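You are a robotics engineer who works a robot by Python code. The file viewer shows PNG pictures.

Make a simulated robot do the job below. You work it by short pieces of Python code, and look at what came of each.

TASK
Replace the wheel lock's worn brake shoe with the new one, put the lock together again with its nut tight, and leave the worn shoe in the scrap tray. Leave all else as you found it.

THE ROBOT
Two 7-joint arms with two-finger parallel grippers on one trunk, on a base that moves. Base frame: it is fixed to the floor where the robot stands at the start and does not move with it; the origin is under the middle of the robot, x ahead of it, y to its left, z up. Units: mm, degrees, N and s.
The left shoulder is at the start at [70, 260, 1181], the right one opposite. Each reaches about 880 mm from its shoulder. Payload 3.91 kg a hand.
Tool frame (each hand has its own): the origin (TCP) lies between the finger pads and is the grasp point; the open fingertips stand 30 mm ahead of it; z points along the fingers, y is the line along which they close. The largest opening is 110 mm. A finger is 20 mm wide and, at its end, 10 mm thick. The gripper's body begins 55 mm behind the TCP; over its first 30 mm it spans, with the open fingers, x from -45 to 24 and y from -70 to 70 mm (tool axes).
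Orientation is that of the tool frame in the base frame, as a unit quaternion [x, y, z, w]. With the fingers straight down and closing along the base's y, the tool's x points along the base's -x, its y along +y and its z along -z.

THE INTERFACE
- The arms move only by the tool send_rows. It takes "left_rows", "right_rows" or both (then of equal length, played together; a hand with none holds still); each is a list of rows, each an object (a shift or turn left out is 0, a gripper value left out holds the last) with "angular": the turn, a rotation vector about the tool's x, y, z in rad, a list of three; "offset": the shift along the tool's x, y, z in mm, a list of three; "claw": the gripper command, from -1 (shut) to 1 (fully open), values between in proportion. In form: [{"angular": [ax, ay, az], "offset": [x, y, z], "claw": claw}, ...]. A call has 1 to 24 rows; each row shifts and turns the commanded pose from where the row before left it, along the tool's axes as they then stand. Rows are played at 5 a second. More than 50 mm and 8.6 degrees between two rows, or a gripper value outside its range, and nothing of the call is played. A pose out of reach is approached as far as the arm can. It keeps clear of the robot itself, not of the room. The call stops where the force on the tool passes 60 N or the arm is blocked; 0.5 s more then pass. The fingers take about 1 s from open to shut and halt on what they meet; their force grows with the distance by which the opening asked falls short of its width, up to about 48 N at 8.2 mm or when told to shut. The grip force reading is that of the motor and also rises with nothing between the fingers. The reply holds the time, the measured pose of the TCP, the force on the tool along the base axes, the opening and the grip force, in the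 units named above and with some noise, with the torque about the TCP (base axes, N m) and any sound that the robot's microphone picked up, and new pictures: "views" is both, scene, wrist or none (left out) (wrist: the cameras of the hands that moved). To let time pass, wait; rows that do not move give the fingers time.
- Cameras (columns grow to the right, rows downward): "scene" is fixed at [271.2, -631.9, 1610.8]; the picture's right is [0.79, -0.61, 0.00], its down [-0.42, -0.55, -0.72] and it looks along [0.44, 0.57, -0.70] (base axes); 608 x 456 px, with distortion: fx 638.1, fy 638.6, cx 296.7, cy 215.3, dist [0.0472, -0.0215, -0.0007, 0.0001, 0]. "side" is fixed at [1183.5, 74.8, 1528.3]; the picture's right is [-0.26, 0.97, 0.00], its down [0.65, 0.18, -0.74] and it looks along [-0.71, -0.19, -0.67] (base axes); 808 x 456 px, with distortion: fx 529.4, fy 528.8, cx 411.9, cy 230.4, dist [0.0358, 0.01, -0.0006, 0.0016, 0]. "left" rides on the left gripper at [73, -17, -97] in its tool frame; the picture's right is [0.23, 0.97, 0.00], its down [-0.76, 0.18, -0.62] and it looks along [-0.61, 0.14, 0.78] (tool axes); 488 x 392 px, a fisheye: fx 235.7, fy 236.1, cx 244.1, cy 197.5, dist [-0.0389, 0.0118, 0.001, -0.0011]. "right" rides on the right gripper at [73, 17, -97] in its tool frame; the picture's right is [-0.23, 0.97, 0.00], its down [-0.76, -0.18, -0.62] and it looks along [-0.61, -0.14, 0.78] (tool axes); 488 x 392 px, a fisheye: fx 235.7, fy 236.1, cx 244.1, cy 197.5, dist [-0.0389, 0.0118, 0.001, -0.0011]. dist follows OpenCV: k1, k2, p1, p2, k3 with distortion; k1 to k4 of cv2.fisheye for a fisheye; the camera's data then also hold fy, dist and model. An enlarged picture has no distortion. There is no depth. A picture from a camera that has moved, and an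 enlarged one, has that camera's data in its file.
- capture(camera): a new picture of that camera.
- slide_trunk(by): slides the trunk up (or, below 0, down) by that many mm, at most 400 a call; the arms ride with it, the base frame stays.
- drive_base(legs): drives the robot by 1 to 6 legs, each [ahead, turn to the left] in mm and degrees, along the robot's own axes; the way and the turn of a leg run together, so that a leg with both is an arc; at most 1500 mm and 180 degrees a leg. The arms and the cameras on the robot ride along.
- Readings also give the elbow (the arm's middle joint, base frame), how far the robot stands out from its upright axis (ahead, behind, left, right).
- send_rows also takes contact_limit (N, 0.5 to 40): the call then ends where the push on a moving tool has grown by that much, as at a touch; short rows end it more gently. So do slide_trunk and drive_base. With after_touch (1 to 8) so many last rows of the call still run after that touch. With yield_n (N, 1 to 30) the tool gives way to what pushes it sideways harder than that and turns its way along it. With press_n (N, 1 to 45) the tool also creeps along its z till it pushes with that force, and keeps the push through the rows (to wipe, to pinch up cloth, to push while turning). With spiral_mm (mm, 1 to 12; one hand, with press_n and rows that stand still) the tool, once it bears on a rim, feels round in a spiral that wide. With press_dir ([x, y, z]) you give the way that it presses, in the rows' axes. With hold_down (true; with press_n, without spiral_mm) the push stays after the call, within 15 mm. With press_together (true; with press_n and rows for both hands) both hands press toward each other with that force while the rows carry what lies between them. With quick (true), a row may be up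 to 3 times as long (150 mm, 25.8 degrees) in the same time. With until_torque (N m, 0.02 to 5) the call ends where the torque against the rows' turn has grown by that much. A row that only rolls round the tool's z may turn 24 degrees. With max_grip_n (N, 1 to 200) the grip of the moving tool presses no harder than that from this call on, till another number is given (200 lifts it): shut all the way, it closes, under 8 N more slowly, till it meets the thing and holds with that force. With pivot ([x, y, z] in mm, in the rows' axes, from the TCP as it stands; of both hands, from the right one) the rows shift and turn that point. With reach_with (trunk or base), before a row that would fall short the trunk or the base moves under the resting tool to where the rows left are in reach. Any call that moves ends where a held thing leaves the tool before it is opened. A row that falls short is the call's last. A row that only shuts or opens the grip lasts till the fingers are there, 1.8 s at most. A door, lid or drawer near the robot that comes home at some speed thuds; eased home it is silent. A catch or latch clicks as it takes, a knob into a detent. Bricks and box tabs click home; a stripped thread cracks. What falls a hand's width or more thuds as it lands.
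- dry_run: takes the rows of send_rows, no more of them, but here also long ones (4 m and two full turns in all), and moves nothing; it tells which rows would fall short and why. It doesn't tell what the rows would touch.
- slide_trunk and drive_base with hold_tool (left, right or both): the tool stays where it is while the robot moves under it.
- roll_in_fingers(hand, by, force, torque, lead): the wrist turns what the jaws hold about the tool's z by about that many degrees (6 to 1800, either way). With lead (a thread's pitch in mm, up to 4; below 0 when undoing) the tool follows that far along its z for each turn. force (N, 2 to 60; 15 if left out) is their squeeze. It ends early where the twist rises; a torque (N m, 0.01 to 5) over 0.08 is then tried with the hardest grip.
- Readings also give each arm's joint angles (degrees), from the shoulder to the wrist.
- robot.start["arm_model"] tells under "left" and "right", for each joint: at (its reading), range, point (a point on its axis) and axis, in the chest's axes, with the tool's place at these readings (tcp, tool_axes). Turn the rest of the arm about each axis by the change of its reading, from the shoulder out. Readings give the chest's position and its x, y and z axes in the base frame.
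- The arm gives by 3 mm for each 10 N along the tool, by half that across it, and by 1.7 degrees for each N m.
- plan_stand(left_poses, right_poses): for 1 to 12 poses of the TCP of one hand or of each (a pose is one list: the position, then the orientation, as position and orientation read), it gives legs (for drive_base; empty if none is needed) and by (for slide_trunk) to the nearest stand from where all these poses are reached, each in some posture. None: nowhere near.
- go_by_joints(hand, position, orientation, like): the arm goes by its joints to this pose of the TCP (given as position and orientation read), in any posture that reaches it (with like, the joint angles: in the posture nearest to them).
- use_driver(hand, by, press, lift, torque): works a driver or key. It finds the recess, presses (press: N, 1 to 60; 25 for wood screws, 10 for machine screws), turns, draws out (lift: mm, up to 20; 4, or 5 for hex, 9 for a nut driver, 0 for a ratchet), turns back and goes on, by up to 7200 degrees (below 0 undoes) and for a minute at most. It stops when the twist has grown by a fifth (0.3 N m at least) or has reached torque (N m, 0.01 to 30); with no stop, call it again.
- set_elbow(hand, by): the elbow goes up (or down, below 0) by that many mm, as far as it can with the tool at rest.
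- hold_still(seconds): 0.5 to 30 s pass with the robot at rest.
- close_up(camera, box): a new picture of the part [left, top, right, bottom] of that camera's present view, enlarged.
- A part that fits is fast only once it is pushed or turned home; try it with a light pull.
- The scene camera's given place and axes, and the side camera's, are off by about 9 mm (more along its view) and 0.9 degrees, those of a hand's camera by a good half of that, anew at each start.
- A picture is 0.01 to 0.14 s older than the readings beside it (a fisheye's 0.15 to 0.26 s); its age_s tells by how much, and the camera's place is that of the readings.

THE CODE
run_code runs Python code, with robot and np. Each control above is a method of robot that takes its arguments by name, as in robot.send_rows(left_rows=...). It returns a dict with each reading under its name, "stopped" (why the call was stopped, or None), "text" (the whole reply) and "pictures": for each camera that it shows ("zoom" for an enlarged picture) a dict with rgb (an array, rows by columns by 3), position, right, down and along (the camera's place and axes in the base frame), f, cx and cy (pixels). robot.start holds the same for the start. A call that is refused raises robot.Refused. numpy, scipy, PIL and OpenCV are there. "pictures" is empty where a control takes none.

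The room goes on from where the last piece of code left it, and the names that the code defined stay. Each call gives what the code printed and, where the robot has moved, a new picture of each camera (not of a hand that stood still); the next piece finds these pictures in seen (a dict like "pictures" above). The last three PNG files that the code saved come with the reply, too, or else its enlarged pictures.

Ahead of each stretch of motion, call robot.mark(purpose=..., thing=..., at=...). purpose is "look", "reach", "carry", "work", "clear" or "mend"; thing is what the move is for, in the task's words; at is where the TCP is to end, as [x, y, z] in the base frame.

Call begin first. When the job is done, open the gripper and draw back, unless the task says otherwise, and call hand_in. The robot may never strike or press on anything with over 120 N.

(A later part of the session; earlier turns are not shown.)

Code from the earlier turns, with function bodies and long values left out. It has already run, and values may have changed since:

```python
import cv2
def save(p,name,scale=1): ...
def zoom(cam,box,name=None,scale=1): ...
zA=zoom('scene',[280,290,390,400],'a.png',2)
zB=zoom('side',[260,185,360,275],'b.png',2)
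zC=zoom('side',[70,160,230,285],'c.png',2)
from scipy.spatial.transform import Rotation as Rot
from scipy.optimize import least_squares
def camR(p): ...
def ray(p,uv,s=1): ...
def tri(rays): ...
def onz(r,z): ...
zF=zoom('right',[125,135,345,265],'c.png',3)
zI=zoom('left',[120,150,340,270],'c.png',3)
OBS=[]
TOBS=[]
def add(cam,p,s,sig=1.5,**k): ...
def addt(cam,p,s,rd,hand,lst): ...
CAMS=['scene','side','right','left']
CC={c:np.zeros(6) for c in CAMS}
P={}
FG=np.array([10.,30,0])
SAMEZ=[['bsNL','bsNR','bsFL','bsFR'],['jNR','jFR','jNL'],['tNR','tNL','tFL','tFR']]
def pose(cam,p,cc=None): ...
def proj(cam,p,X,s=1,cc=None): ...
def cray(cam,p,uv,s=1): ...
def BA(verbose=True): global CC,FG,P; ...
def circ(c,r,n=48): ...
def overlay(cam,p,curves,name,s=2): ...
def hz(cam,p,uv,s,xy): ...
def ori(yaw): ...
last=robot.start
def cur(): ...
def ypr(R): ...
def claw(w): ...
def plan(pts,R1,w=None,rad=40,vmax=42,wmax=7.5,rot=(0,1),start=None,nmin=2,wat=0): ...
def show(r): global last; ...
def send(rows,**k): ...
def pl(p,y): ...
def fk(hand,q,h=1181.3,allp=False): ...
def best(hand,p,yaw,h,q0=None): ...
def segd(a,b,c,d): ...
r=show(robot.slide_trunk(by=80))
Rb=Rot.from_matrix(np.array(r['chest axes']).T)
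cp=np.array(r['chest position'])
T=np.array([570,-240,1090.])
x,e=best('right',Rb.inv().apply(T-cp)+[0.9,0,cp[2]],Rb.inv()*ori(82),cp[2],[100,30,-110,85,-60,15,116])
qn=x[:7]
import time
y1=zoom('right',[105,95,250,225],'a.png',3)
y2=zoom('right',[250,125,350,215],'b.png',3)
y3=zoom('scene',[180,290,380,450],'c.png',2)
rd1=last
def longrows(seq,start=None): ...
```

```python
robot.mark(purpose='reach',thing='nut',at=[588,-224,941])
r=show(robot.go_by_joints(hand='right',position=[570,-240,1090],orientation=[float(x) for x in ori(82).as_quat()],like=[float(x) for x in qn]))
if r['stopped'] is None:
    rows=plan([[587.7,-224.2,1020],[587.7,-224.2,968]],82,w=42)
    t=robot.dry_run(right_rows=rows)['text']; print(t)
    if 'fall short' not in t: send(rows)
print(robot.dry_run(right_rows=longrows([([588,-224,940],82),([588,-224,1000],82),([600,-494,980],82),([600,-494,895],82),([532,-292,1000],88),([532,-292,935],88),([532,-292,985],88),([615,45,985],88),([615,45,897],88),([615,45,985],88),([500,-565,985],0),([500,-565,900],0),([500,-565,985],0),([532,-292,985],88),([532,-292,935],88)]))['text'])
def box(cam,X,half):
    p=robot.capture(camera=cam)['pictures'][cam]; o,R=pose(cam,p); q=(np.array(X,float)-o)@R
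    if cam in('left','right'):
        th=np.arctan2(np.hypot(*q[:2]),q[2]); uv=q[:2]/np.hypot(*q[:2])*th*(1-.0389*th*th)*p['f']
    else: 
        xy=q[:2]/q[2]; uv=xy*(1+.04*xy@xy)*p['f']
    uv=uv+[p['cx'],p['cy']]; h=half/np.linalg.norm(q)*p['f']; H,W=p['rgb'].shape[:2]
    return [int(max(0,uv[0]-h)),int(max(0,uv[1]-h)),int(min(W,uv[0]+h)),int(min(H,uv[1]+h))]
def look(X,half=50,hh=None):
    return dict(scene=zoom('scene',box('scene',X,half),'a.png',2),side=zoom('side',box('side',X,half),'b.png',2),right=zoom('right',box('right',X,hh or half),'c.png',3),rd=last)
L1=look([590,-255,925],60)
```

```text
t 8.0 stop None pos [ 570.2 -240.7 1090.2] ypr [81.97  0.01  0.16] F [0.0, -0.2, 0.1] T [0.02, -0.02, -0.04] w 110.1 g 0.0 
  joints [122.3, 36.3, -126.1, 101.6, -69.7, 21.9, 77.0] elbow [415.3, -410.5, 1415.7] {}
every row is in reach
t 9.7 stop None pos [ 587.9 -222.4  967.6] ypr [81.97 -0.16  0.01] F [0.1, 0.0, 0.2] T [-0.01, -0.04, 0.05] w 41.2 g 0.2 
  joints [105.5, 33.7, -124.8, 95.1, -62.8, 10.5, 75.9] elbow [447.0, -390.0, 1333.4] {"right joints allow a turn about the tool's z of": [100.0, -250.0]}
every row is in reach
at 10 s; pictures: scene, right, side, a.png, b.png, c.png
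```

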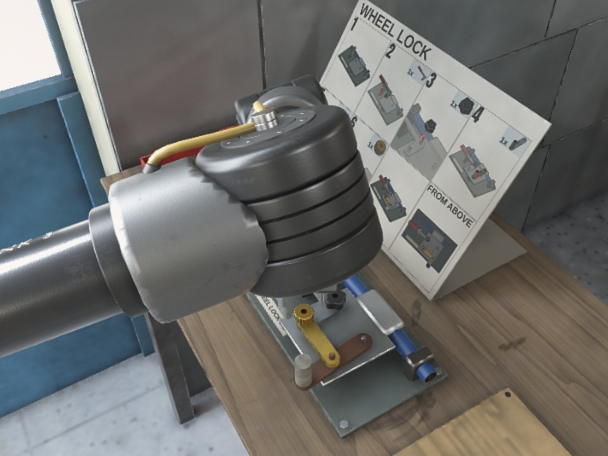

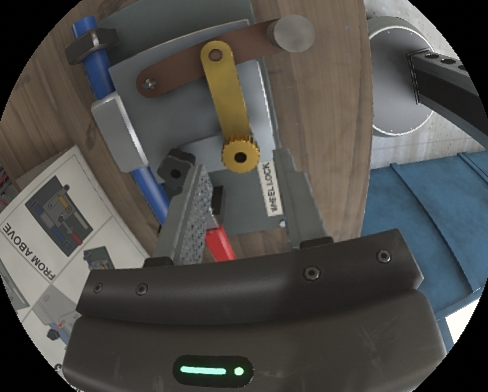

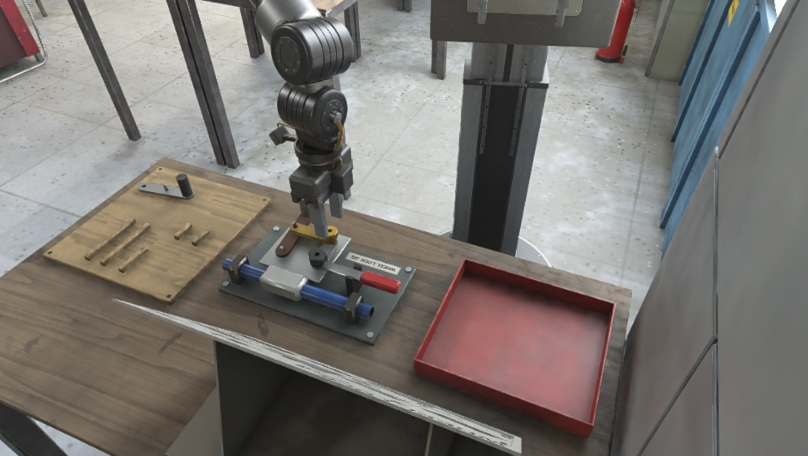

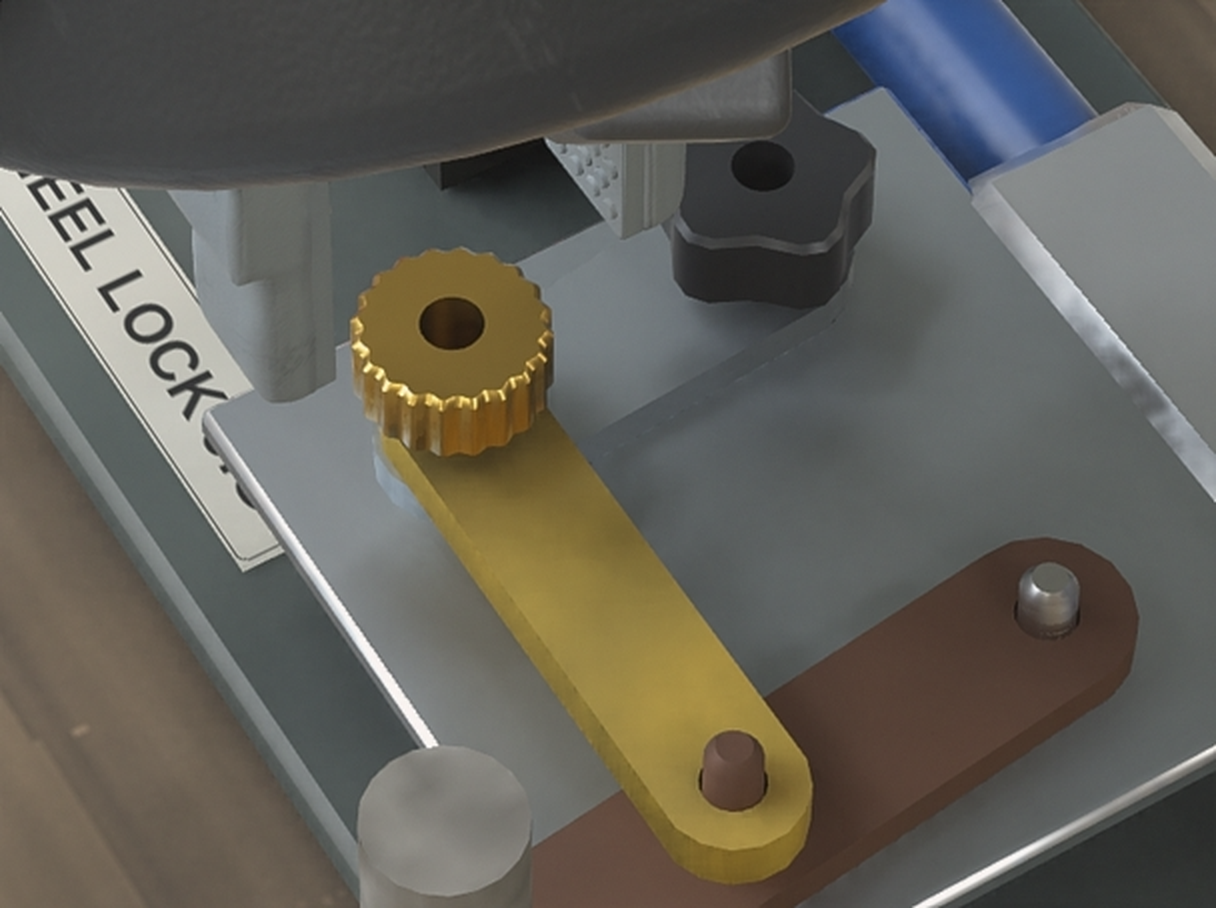

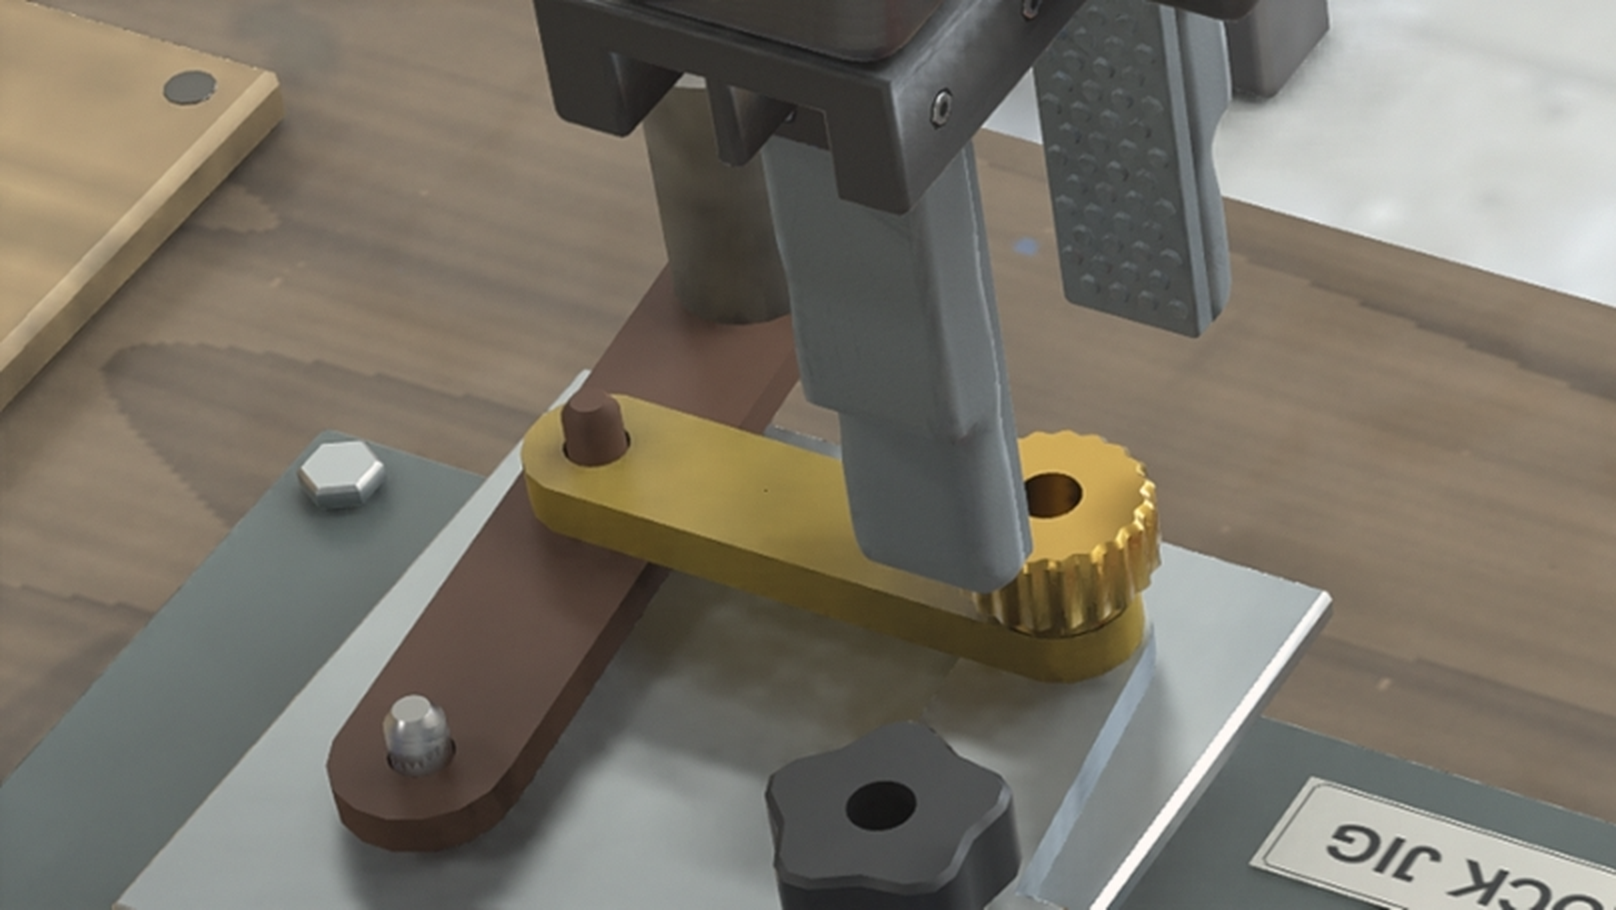

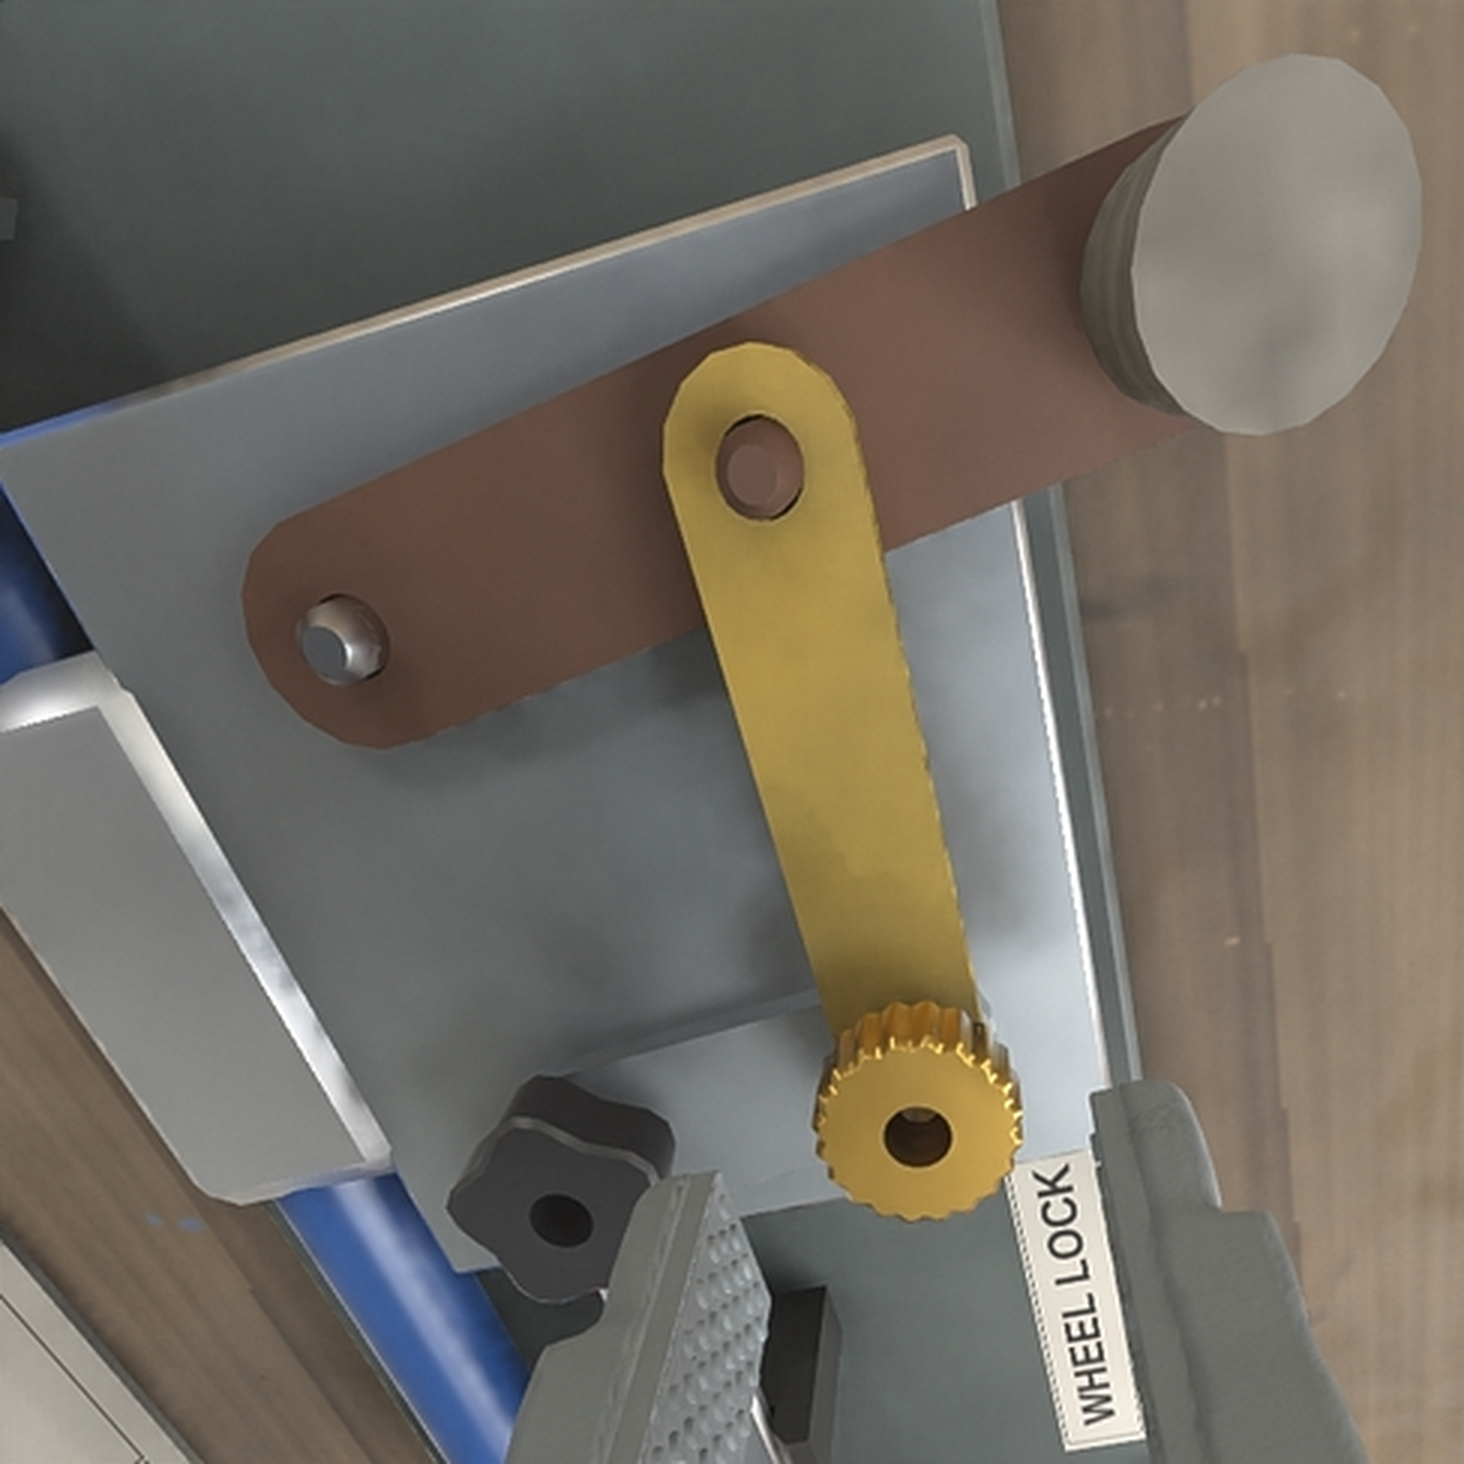

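```python
add('right',L1['right'],3,2,nut=(918,1136),knob=(561,1221),piv=(325,649),spin=(753,474))
add('scene',L1['scene'],2,nut=(452,323),knob=(763,166),piv=(1050,577),spin=(734,746),rub=(445,820))
add('side',L1['side'],2,nut=(1049,495),knob=(881,805),piv=(411,709),spin=(589,401),jNR=(341,465),bsNL=(189,88))
addt('scene',L1['scene'],2,last,'right',[(1,-1,(623,238))])
addt('side',L1['side'],2,last,'right',[(-1,1,(1197,338)),(1,1,(1066,301))])
addt('right',L1['right'],3,last,'right',[(1,-1,(720,1172)),(1,1,(1091,1092))])
STOPS=[('right',robot.start),('left',robot.start),('right',rd1),('right',last)]
def stop_of_cam(cam,p):
    d=[np.linalg.norm(np.array(r[h+'_position'])+Rot.from_quat(r[h+'_orientation']).apply([73,17 if h=='right' else -17,-97])-p['position'])+(0 if h==cam else 1e4) for h,r in STOPS]
    return int(np.argmin(d))
def stop_of_pos(pos): return int(np.argmin([np.linalg.norm(np.array(r[h+'_position'])-pos) for h,r in STOPS]))
for pic,rd in((zF,robot.start),(y1,rd1),(L1['right'],last)):
    R=Rot.from_quat(rd['right_orientation']); print(R.inv().apply(pic['position']-rd['right_position']),(R.inv()*Rot.from_matrix(camR(pic))).as_rotvec(degrees=True))
print(robot.start['pictures']['right']['position'],seen['right']['position'],L1['right']['position'])
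for i in range(3):
    r=robot.hold_still(seconds=.5); p=robot.capture(camera='right')['pictures']['right'];print(r['right_position'],r['right_orientation'],p['position'],[float(x) for x in p['along']])
```

```text
[ 72.46  18.24 -98.5 ] [-27.4  -34.55  98.93]
[ 74.27  18.48 -97.42] [-27.21 -34.59  98.7 ]
[ 73.6   16.87 -96.7 ] [-27.34 -34.62  98.75]
[ 279.9 -433.2 1215.6] [ 560.9 -293.2 1064.1] [ 560.9 -293.2 1064.1]
[587.1, -224.4, 966.6] [-0.656, 0.755, 0.001, 0.001] [ 559.8 -293.6 1064.5] [0.2253, 0.5841, -0.7798]
[587.1, -224.4, 966.7] [-0.656, 0.755, 0.001, 0.001] [ 559.9 -293.6 1064.6] [0.2254, 0.5841, -0.7798]
[587.1, -224.4, 966.7] [-0.656, 0.755, 0.001, 0.001] [ 559.9 -293.6 1064.6] [0.2254, 0.5841, -0.7798]
at 11 s; pictures: scene, side
```

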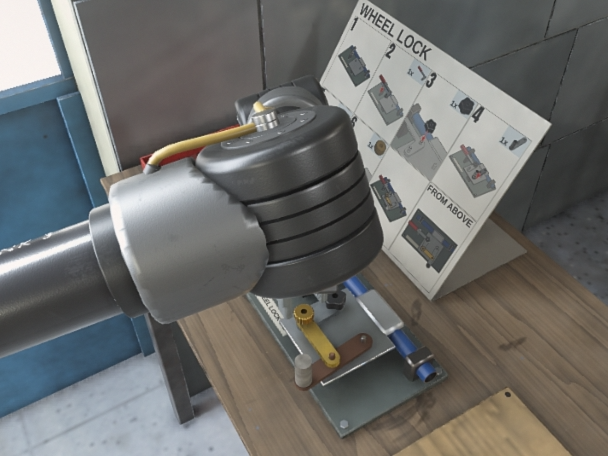

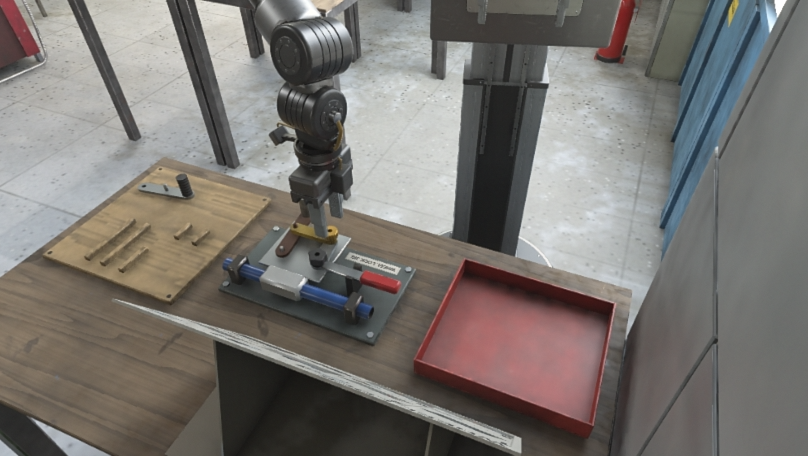

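```python
R=Rot.from_quat(r['right_orientation']); print(R.inv().apply(p['position']-r['right_position']),(R.inv()*Rot.from_matrix(camR(p))).as_rotvec(degrees=True))
show(r)
L2=dict(side=zoom('side',box('side',[590,-255,925],60)),right=zoom('right',box('right',[590,-255,925],60)),rd=last)
def track(p0,uv,s,p1,h=20,w=25):
    u,v=[int(round((x+.5)/s-.5)) for x in uv]; k=p1['f']/p0['f']
    M=np.array([[k,0,p1['cx']-k*p0['cx']],[0,k,p1['cy']-k*p0['cy']]])
    g0=cv2.cvtColor(p0['rgb'],cv2.COLOR_RGB2GRAY); g1=cv2.warpAffine(cv2.cvtColor(p1['rgb'],cv2.COLOR_RGB2GRAY),M,g0.shape[::-1],flags=cv2.WARP_INVERSE_MAP|cv2.INTER_CUBIC)
    m=cv2.matchTemplate(g1[v-h-w:v+h+w+1,u-h-w:u+h+w+1],g0[v-h:v+h+1,u-h:u+h+1],cv2.TM_CCOEFF_NORMED); y,x=np.unravel_index(m.argmax(),m.shape)
    sub=lambda a,b,c:(a-c)/(2*(a-2*b+c))
    return np.array([x-w+sub(*m[y,x-1:x+2]),y-w+sub(*m[y-1:y+2,x])])*s,m.max()
print(track(L1['side'],(1197,330),2,L2['side']),track(L1['side'],(881,790),2,L2['side']),track(L1['right'],(918,1136),3,L2['right']),track(L1['right'],(753,474),3,L2['right']),track(L1['right'],(1180,1200),3,L2['right']))
save(np.zeros((8,8,3),np.uint8),'a.png')
```

```text
[ 72.04  17.29 -98.1 ] [-27.43 -34.59  98.71]
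t 11.2 stop None pos [ 587.1 -224.4  966.7] ypr [81.97 -0.16  0.01] F [0.1, -0.3, -0.5] T [-0.03, -0.01, 0.01] w 41.2 g 0.2 
  joints [105.5, 33.8, -124.9, 95.2, -62.8, 10.5, 75.8] elbow [448.8, -389.8, 1333.3] {'left_mean force': [-0.17, -0.12, -0.02], 'right_mean force': [0.32, -0.23, -0.2]}
(array([-3.45, -0.41]), np.float32(0.98618263)) (array([ 0.01, -0.03]), np.float32(0.99915165)) (array([-0.34,  3.84]), np.float32(0.98883337)) (array([-2.17, -0.29]), np.float32(0.96253496)) (array([ 0.09, -0.11]), np.float32(0.98884636))
at 11 s; pictures: a.png
```

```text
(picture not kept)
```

```python
RM0={'right':Rot.from_rotvec([-27.345,-34.59,98.77],degrees=True)}
RM0['left']=Rot.from_quat(robot.start['left_orientation']).inv()*Rot.from_matrix(camR(zI))
TM0={'right':np.array([73,17.3,-97.3]),'left':np.array([73,-17.3,-97.3])}
def handpose(cam,tp,tR,cc=None):
    c=(cc or CC)[cam]; return tp+tR.apply(TM0[cam]+RM0[cam].apply(c[:3])),(tR*RM0[cam]*Rot.from_rotvec(np.radians(c[3:]))).as_matrix()
def pj(oR,p,X,s):
    q=(np.array(X,float)-oR[0])@oR[1]
    return (np.stack([q[...,0]/q[...,2]*p['f']+p['cx'],q[...,1]/q[...,2]*p['f']+p['cy']],-1)+.5)*s-.5
def prior(h,rd,p):
    Ra=Rot.from_quat(rd[h+'_orientation']); Rb_=Rot.from_matrix(camR(p))*RM0[h].inv(); R=Rot.concatenate([Ra,Rb_]).mean()
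    return (np.array(rd[h+'_position'])+p['position']-R.apply(TM0[h]))/2,R
def BA2():
    global CC,P,FG,SP
    names=sorted({o[3] for o in OBS if sum(q[3]==o[3] for q in OBS)>1})
    X0=[tri([cray(o[0],o[1],o[4],o[2]) for o in OBS if o[3]==n])[0] for n in names]
    so=[stop_of_cam(o[0],o[1]) if o[0] in RM0 else None for o in OBS]; st=[stop_of_pos(t[3]) for t in TOBS]
    pr=[prior(h,rd,OBS[so.index(i)][1]) for i,(h,rd) in enumerate(STOPS)]; ns=len(STOPS); b=27+6*ns
    x0=np.concatenate([CC[c] for c in CAMS]+[FG]+[np.zeros(6*ns)]+X0)
    def un(x): return {c:x[6*i:6*i+6] for i,c in enumerate(CAMS)},x[24:27],[(pr[i][0]+x[27+6*i:30+6*i],Rot.from_rotvec(x[30+6*i:33+6*i],degrees=True)*pr[i][1]) for i in range(ns)],{n:x[b+3*i:b+3+3*i] for i,n in enumerate(names)}
    def f(x,rep=False):
        cc,fg,sp,pp=un(x); r=[]; hp=[handpose(STOPS[i][0],*sp[i],cc) for i in range(ns)]; fp={'scene':pose('scene',zA,cc),'side':pose('side',zB,cc)}
        for (cam,p,s,n,uv,sig),i in zip(OBS,so):
            if n not in pp: continue
            k=p['f']*s/np.linalg.norm(pp[n]-p['position']); sg=np.hypot(sig*.7,k*.08)
            e=pj(fp[cam] if i is None else hp[i],p,pp[n],s)-uv; r+=list(e/sg)
            if rep and np.abs(e/sg).max()>2: print('  res',cam,n,e,e/k)
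        for (cam,p,s,pos,q,w,sx,sy,uv),i in zip(TOBS,st):
            X=sp[i][0]+sp[i][1].apply([sx*fg[0],sy*(w/2+fg[2]),fg[1]])
            k=p['f']*s/np.linalg.norm(X-p['position']); sg=np.hypot(1.5,k*0.15)
            e=pj(fp[cam] if cam in fp else hp[i],p,X,s)-uv; r+=list(e/sg)
            if rep and np.abs(e/sg).max()>1.5: print('  tres',cam,sx,sy,e,e/k)
        for c in CAMS: r+=list(cc[c]/((1 if c in fp else .55)*np.array([4.5,4.5,7,.6,.6,.6])))
        r+=list((fg-[10,30,0])/[1,.3,1]); r+=list((x[27:b].reshape(-1,6)/[.55,.55,.55,.08,.08,.08]).ravel())
        for g in SAMEZ:
            z=np.array([pp[n][2] for n in g]); r+=list((z-z.mean())/.15)
        return np.array(r)
    S=least_squares(f,x0,loss='soft_l1',f_scale=2,x_scale='jac',max_nfev=25); CC,FG,SP,P=un(S.x); f(S.x,True)
    print('cost',S.cost,len(S.fun)-len(x0),'FG',FG)
    for c in CAMS: print(c,CC[c])
    for i in range(ns): print('stop',i,SP[i][0],ypr(SP[i][1]),S.x[27+6*i:33+6*i])
    for n in names: print(n,P[n])
BA2()
```

```text
tres right 1 1 [-3.66  0.96] [-0.39  0.1 ]
cost 35.54151974071385 130 FG [ 9.55 29.98  1.04]
scene [ 0.88 -0.85  5.08 -0.43 -0.22  1.45]
side [-2.27  1.22 -5.18 -0.44  0.53  0.3 ]
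right [ 1.17 -3.75 -1.84 -0.25  0.23  0.01]
left [-1.34  2.07  2.62 -0.11 -0.31  0.03]
stop 0 [ 352.8  -450.82 1117.66] [ 0.03 -0.03  0.06] [ 0.13  0.01 -0.03  0.   -0.03 -0.02]
stop 1 [ 316.36  -17.37 1144.07] [-0.  0. -0.] [-0.09 -0.27 -0.18 -0.    0.   -0.  ]
stop 2 [ 411.11 -397.59 1197.35] [7.95 0.14 0.07] [-0.15  0.14  0.51 -0.01 -0.01  0.02]
stop 3 [ 588.11 -222.6   967.06] [81.99 -0.15 -0.03] [ 0.03  0.12 -0.25 -0.02 -0.02  0.01]
bsFL [ 738.74 -452.64  859.2 ]
bsFR [ 701.53 -709.66  859.11]
bsNL [ 471.53 -414.27  859.16]
bsNR [ 434.24 -671.35  859.16]
cardR [ 925.86 -305.06 1113.57]
hole2 [ 499.99 -662.72  864.77]
jFR [ 693.56 -374.51  862.91]
jNL [584.77 -88.72 863.01]
jNR [ 547.15 -353.12  863.08]
knob [ 640.09 -226.52  918.13]
nut [ 587.97 -224.03  924.17]
pFR [ 659.42 -325.29  892.88]
pin2 [ 500.2  -610.31  880.38]
piv [ 630.19 -295.56  908.  ]
rub [ 532.81 -291.78  942.1 ]
rub2 [ 499.4  -565.38  906.55]
spin [ 578.   -293.03  915.86]
tFL [807.6  215.85 883.93]
tFR [771.4  -29.61 883.98]
tNL [591.84 248.37 883.92]
tNR [555.23   2.79 883.92]
at 11 s; pictures: none, as the robot has not moved
```

```python
def loc(p,s,rd=None,extra=(),**k):
    p0,R0=prior('right',rd or last,p); w=(rd or last)['right_gripper_width']
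    def f(x):
        tp,tR=p0+x[:3],Rot.from_rotvec(x[3:],degrees=True)*R0; hp=handpose('right',tp,tR); r=list(x/[.7,.7,.7,.08,.08,.08])
        for n,uv in k.items(): r+=list((pj(hp,p,P[n],s)-uv)/np.hypot(1.4,.1*p['f']*s/np.linalg.norm(P[n]-hp[0])))
        for cam,q,sx,sy,uv in extra: r+=list((proj(cam,q,tp+tR.apply([sx*FG[0],sy*(w/2+FG[2]),FG[1]]),2)-uv)/2)
        return r
    S=least_squares(f,np.zeros(6)); tp,tR=p0+S.x[:3],Rot.from_rotvec(S.x[3:],degrees=True)*R0
    print('loc',tp,ypr(tR),'res',S.fun); return tp,tR
f1=dict(nut=(918,1136),knob=(561,1221),piv=(325,649),spin=(753,474))
st=loc(L2['right'],3,**{n:np.array(uv)+track(L1['right'],uv,3,L2['right'])[0]+3*np.array([L2['right']['cx']-L1['right']['cx'],L2['right']['cy']-L1['right']['cy']])+(np.array(uv)-3*np.array([L1['right']['cx'],L1['right']['cy']]))*(L2['right']['f']/L1['right']['f']-1) for n,uv in f1.items()})
robot.mark(purpose='reach',thing='nut',at=[588,-224,941.3])
r=send(plan([[P['nut'][0],P['nut'][1],941.3]],82,start=st,vmax=8))
L3=look([590,-255,920],60)
```

```text
loc [ 588.   -222.61  966.41] [82.02 -0.21  0.02] res [ 1.22  1.84 -1.01  0.19 -0.05  0.12 -0.1  -0.15 -0.36 -0.91  0.04  0.87  0.2   0.22]
t 12.6 stop None pos [ 587.2 -223.7  940.8] ypr [81.97 -0.16  0.01] F [0.8, 0.5, 0.4] T [0.01, 0.03, -0.01] w 41.2 g 0.0 
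  joints [102.5, 33.6, -125.1, 93.7, -61.1, 8.5, 75.0] elbow [453.6, -391.9, 1314.8] {"right joints allow a turn about the tool's z of": [100.0, -250.0]}
at 13 s; pictures: scene, right, side, a.png, b.png, c.png
```

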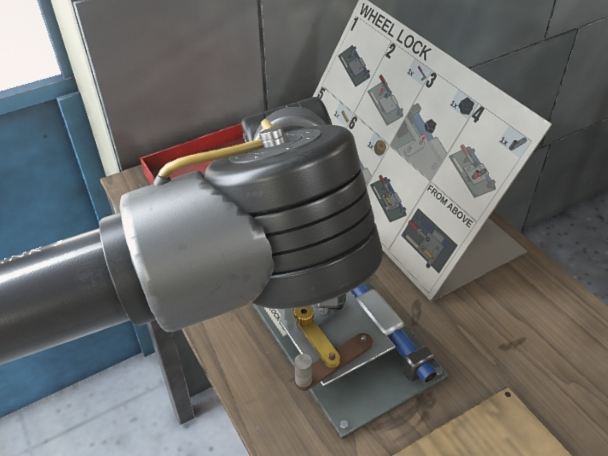

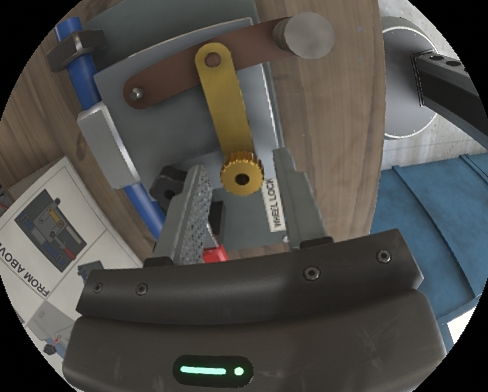

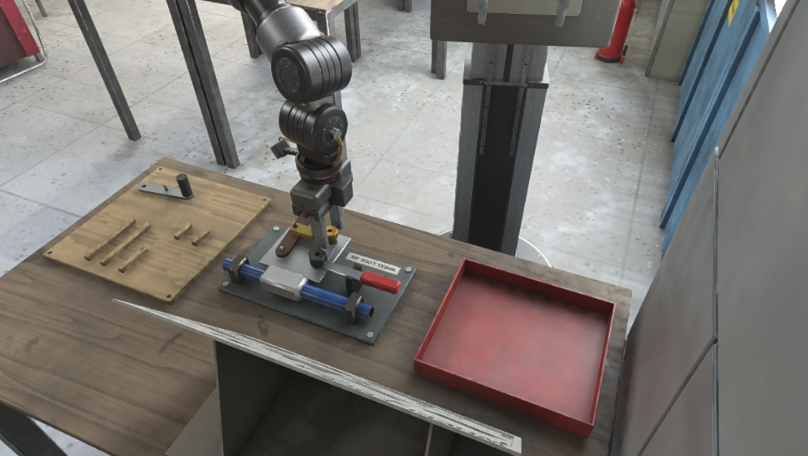

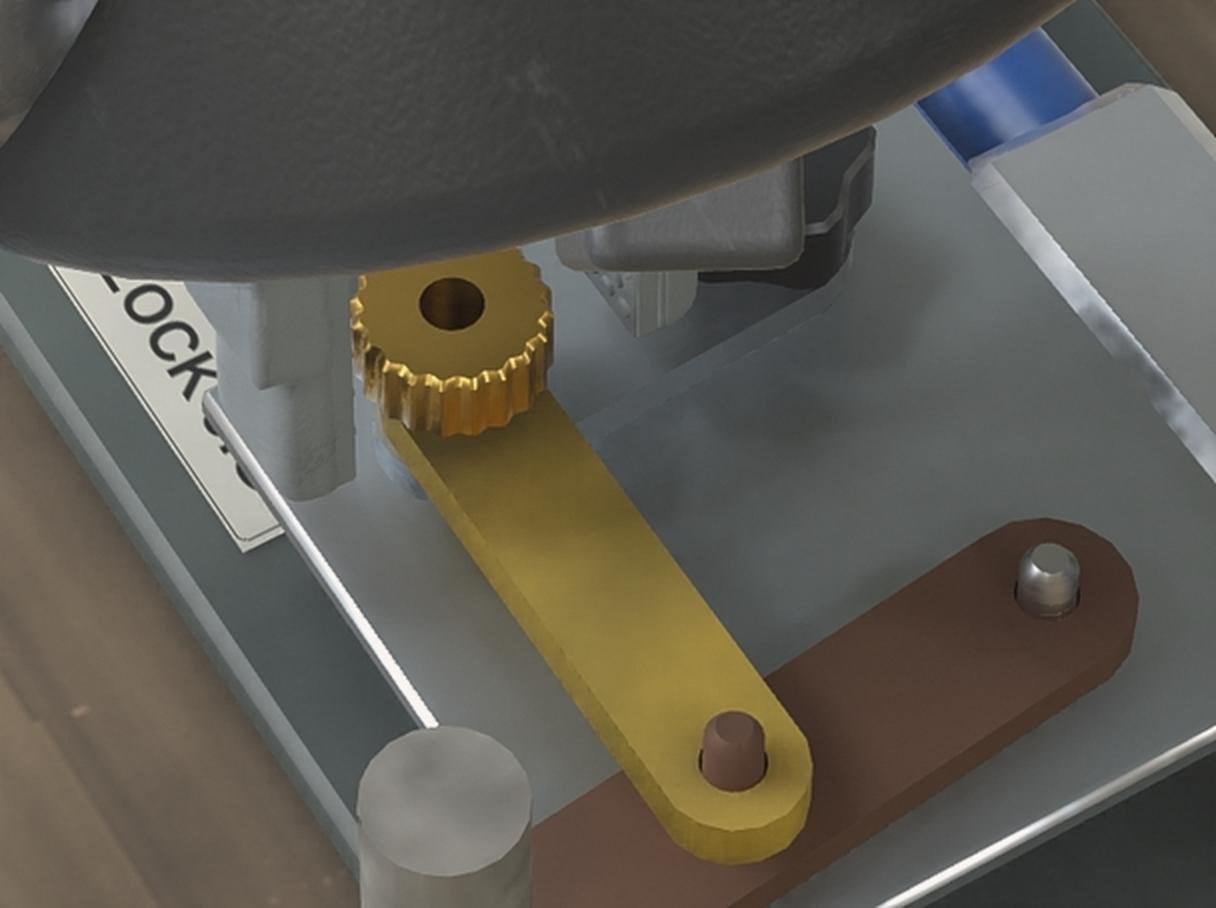

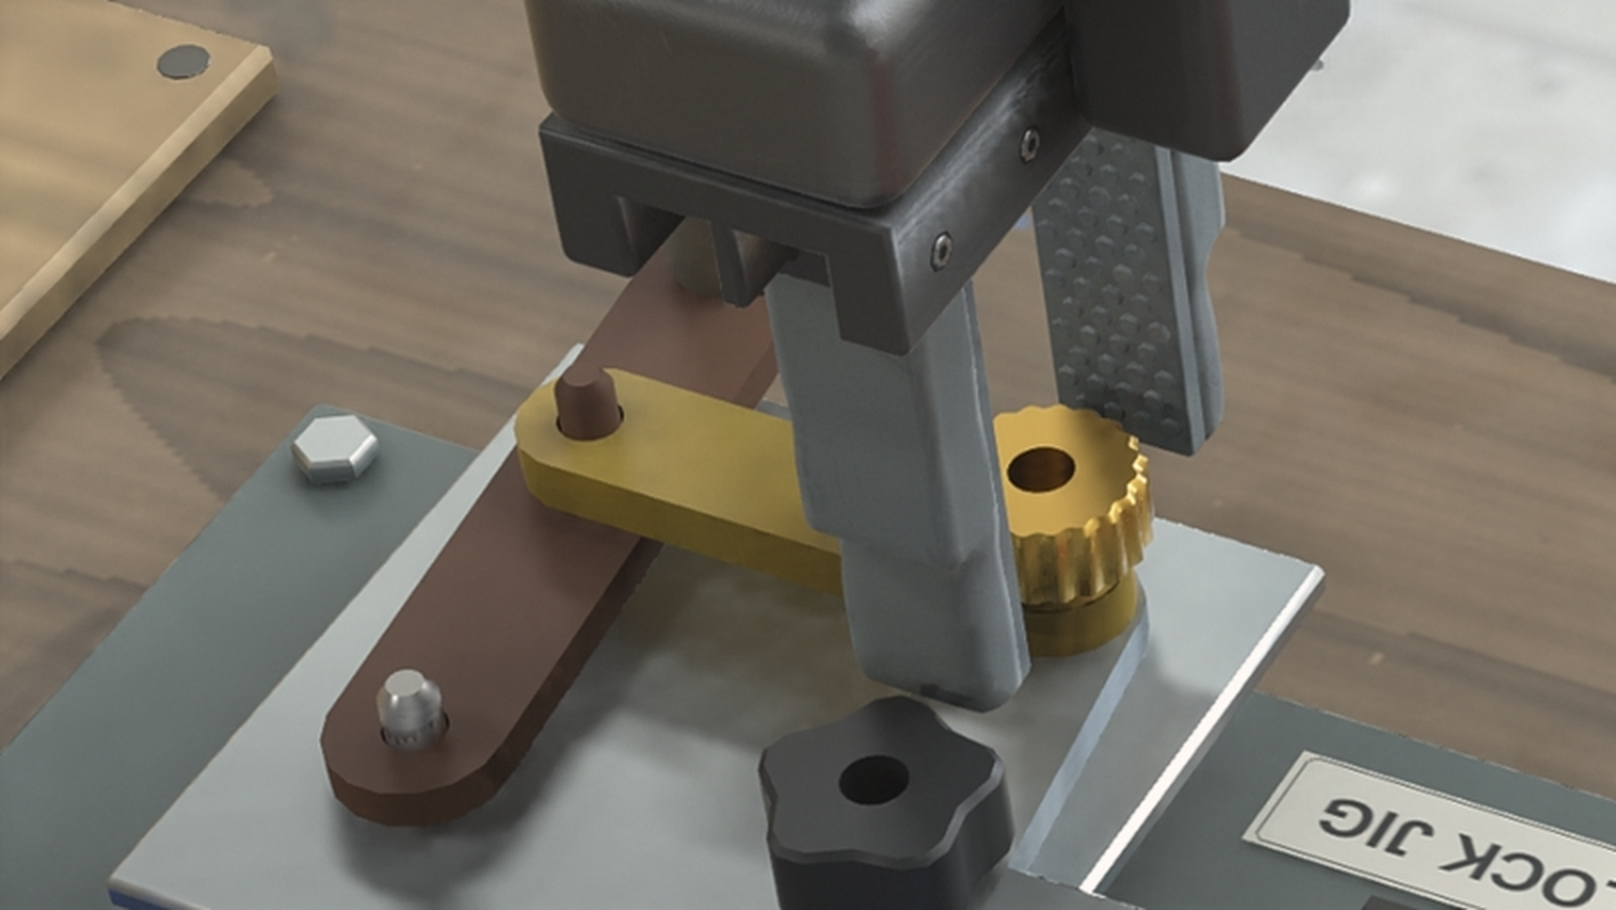

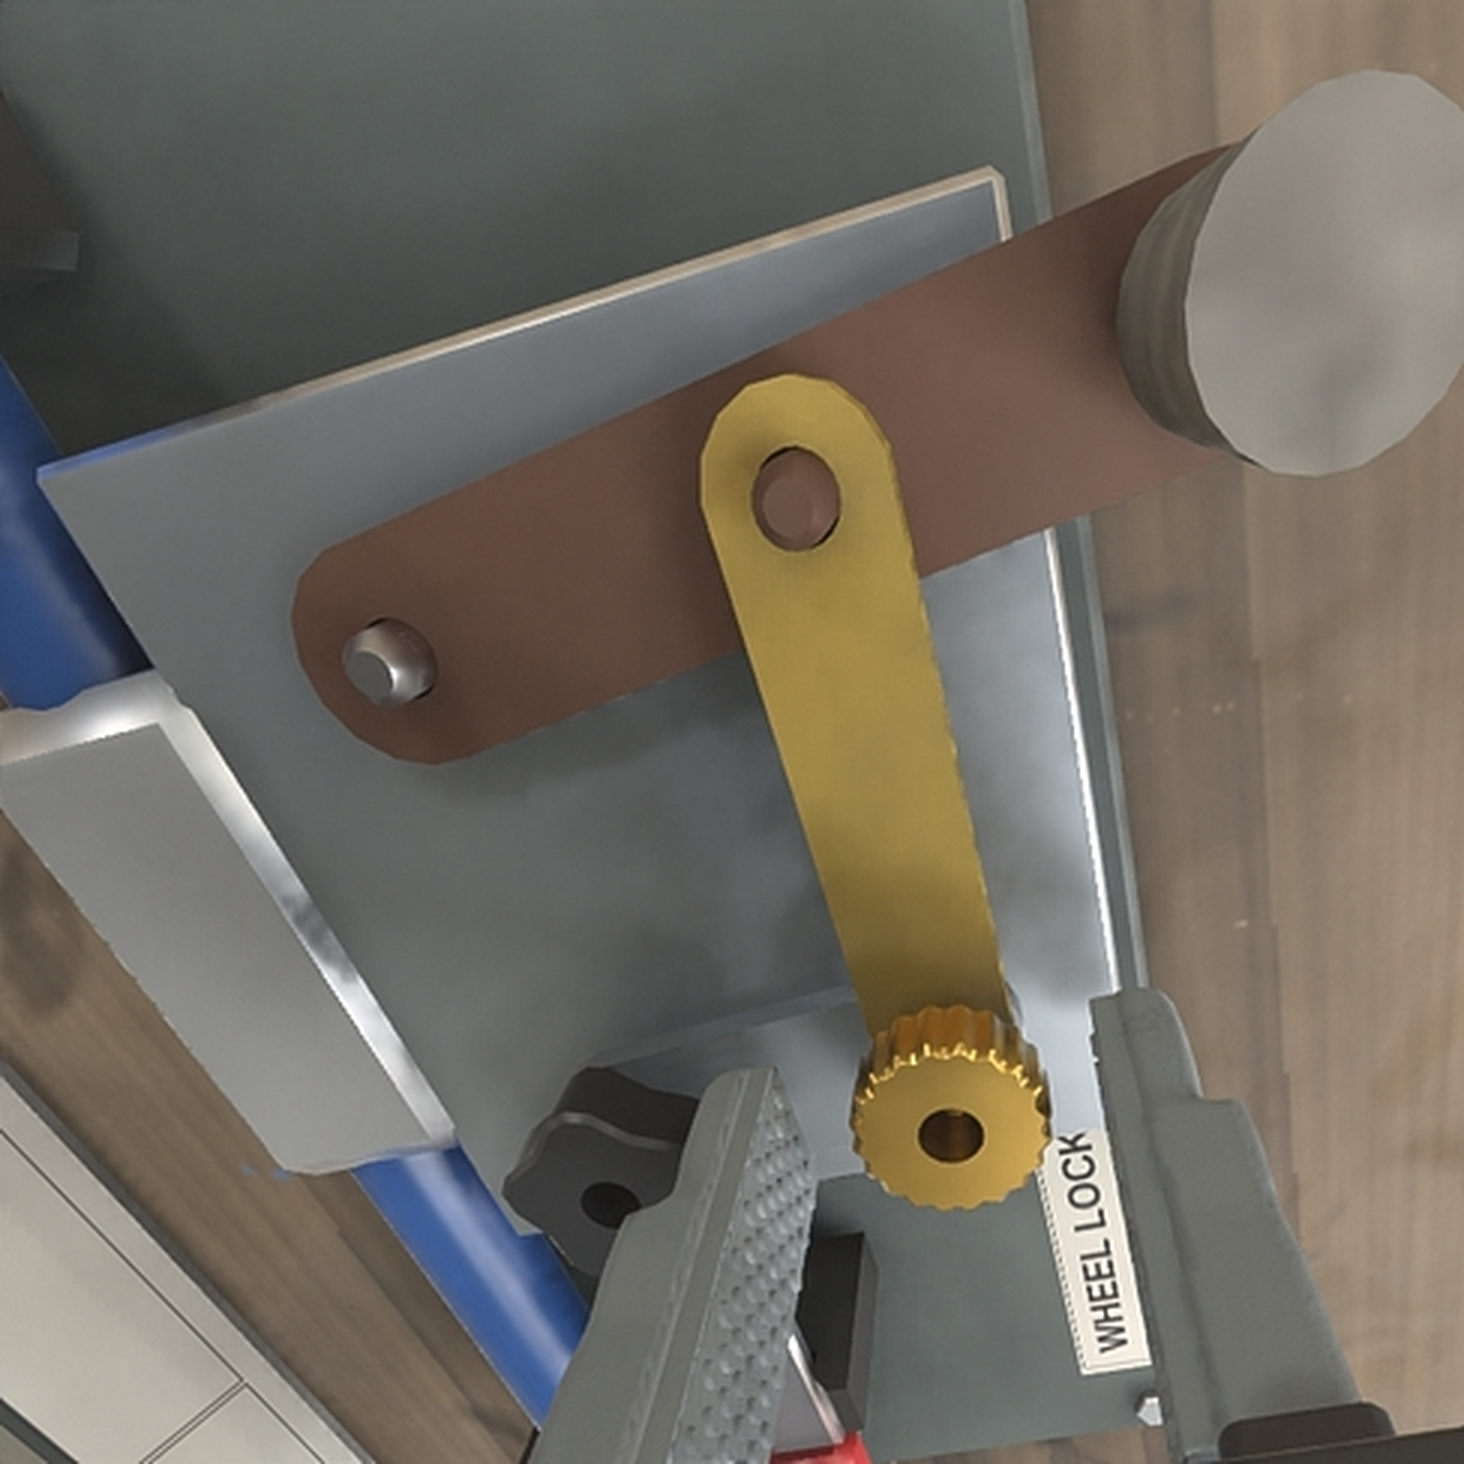

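```python
st=loc(L3['right'],3,nut=(951,1135),piv=(370,673),spin=(789,510),extra=[('scene',L3['scene'],1,-1,(637,337)),('side',L3['side'],-1,1,(1193,456))])
add('right',L3['right'],3,2,nut=(951,1135),piv=(370,673),spin=(789,510))
addt('scene',L3['scene'],2,last,'right',[(1,-1,(637,337))]); addt('side',L3['side'],2,last,'right',[(-1,1,(1193,456))]); STOPS.append(('right',last))
if np.linalg.norm((st[0]-P['nut'])[:2])<1.2:
    robot.mark(purpose='work',thing='nut',at=[588,-224,943])
    r=show(robot.roll_in_fingers(hand='right',by=-360,force=25,torque=1.0,lead=-1.25))
    L4=look([590,-245,920],45)
```

```text
loc [ 588.89 -224.11  942.4 ] [82.03 -0.15 -0.03] res [ 1.54 -0.71  2.14 -0.31 -0.38  0.33  0.83  1.84 -0.69  1.42  0.38 -1.51 -1.22 -1.06  0.07 -0.65]
t 25.5 stop None pos [ 588.4 -225.5  945.3] ypr [-97.87   0.     0.  ] F [-0.2, 0.0, 0.2] T [0.05, 0.05, 0.0] w 40.6 g 0.0 
  joints [104.4, 32.6, -128.4, 94.2, -58.8, 9.9, -104.0] elbow [453.0, -384.0, 1324.4] {'left_mean force': [-0.02, -0.25, -0.18], 'right_mean force': [-0.45, 0.24, -1.76], 'fingers rolled': -360.0, 'strokes': 3}
at 26 s; pictures: scene, right, side, a.png, b.png, c.png
```

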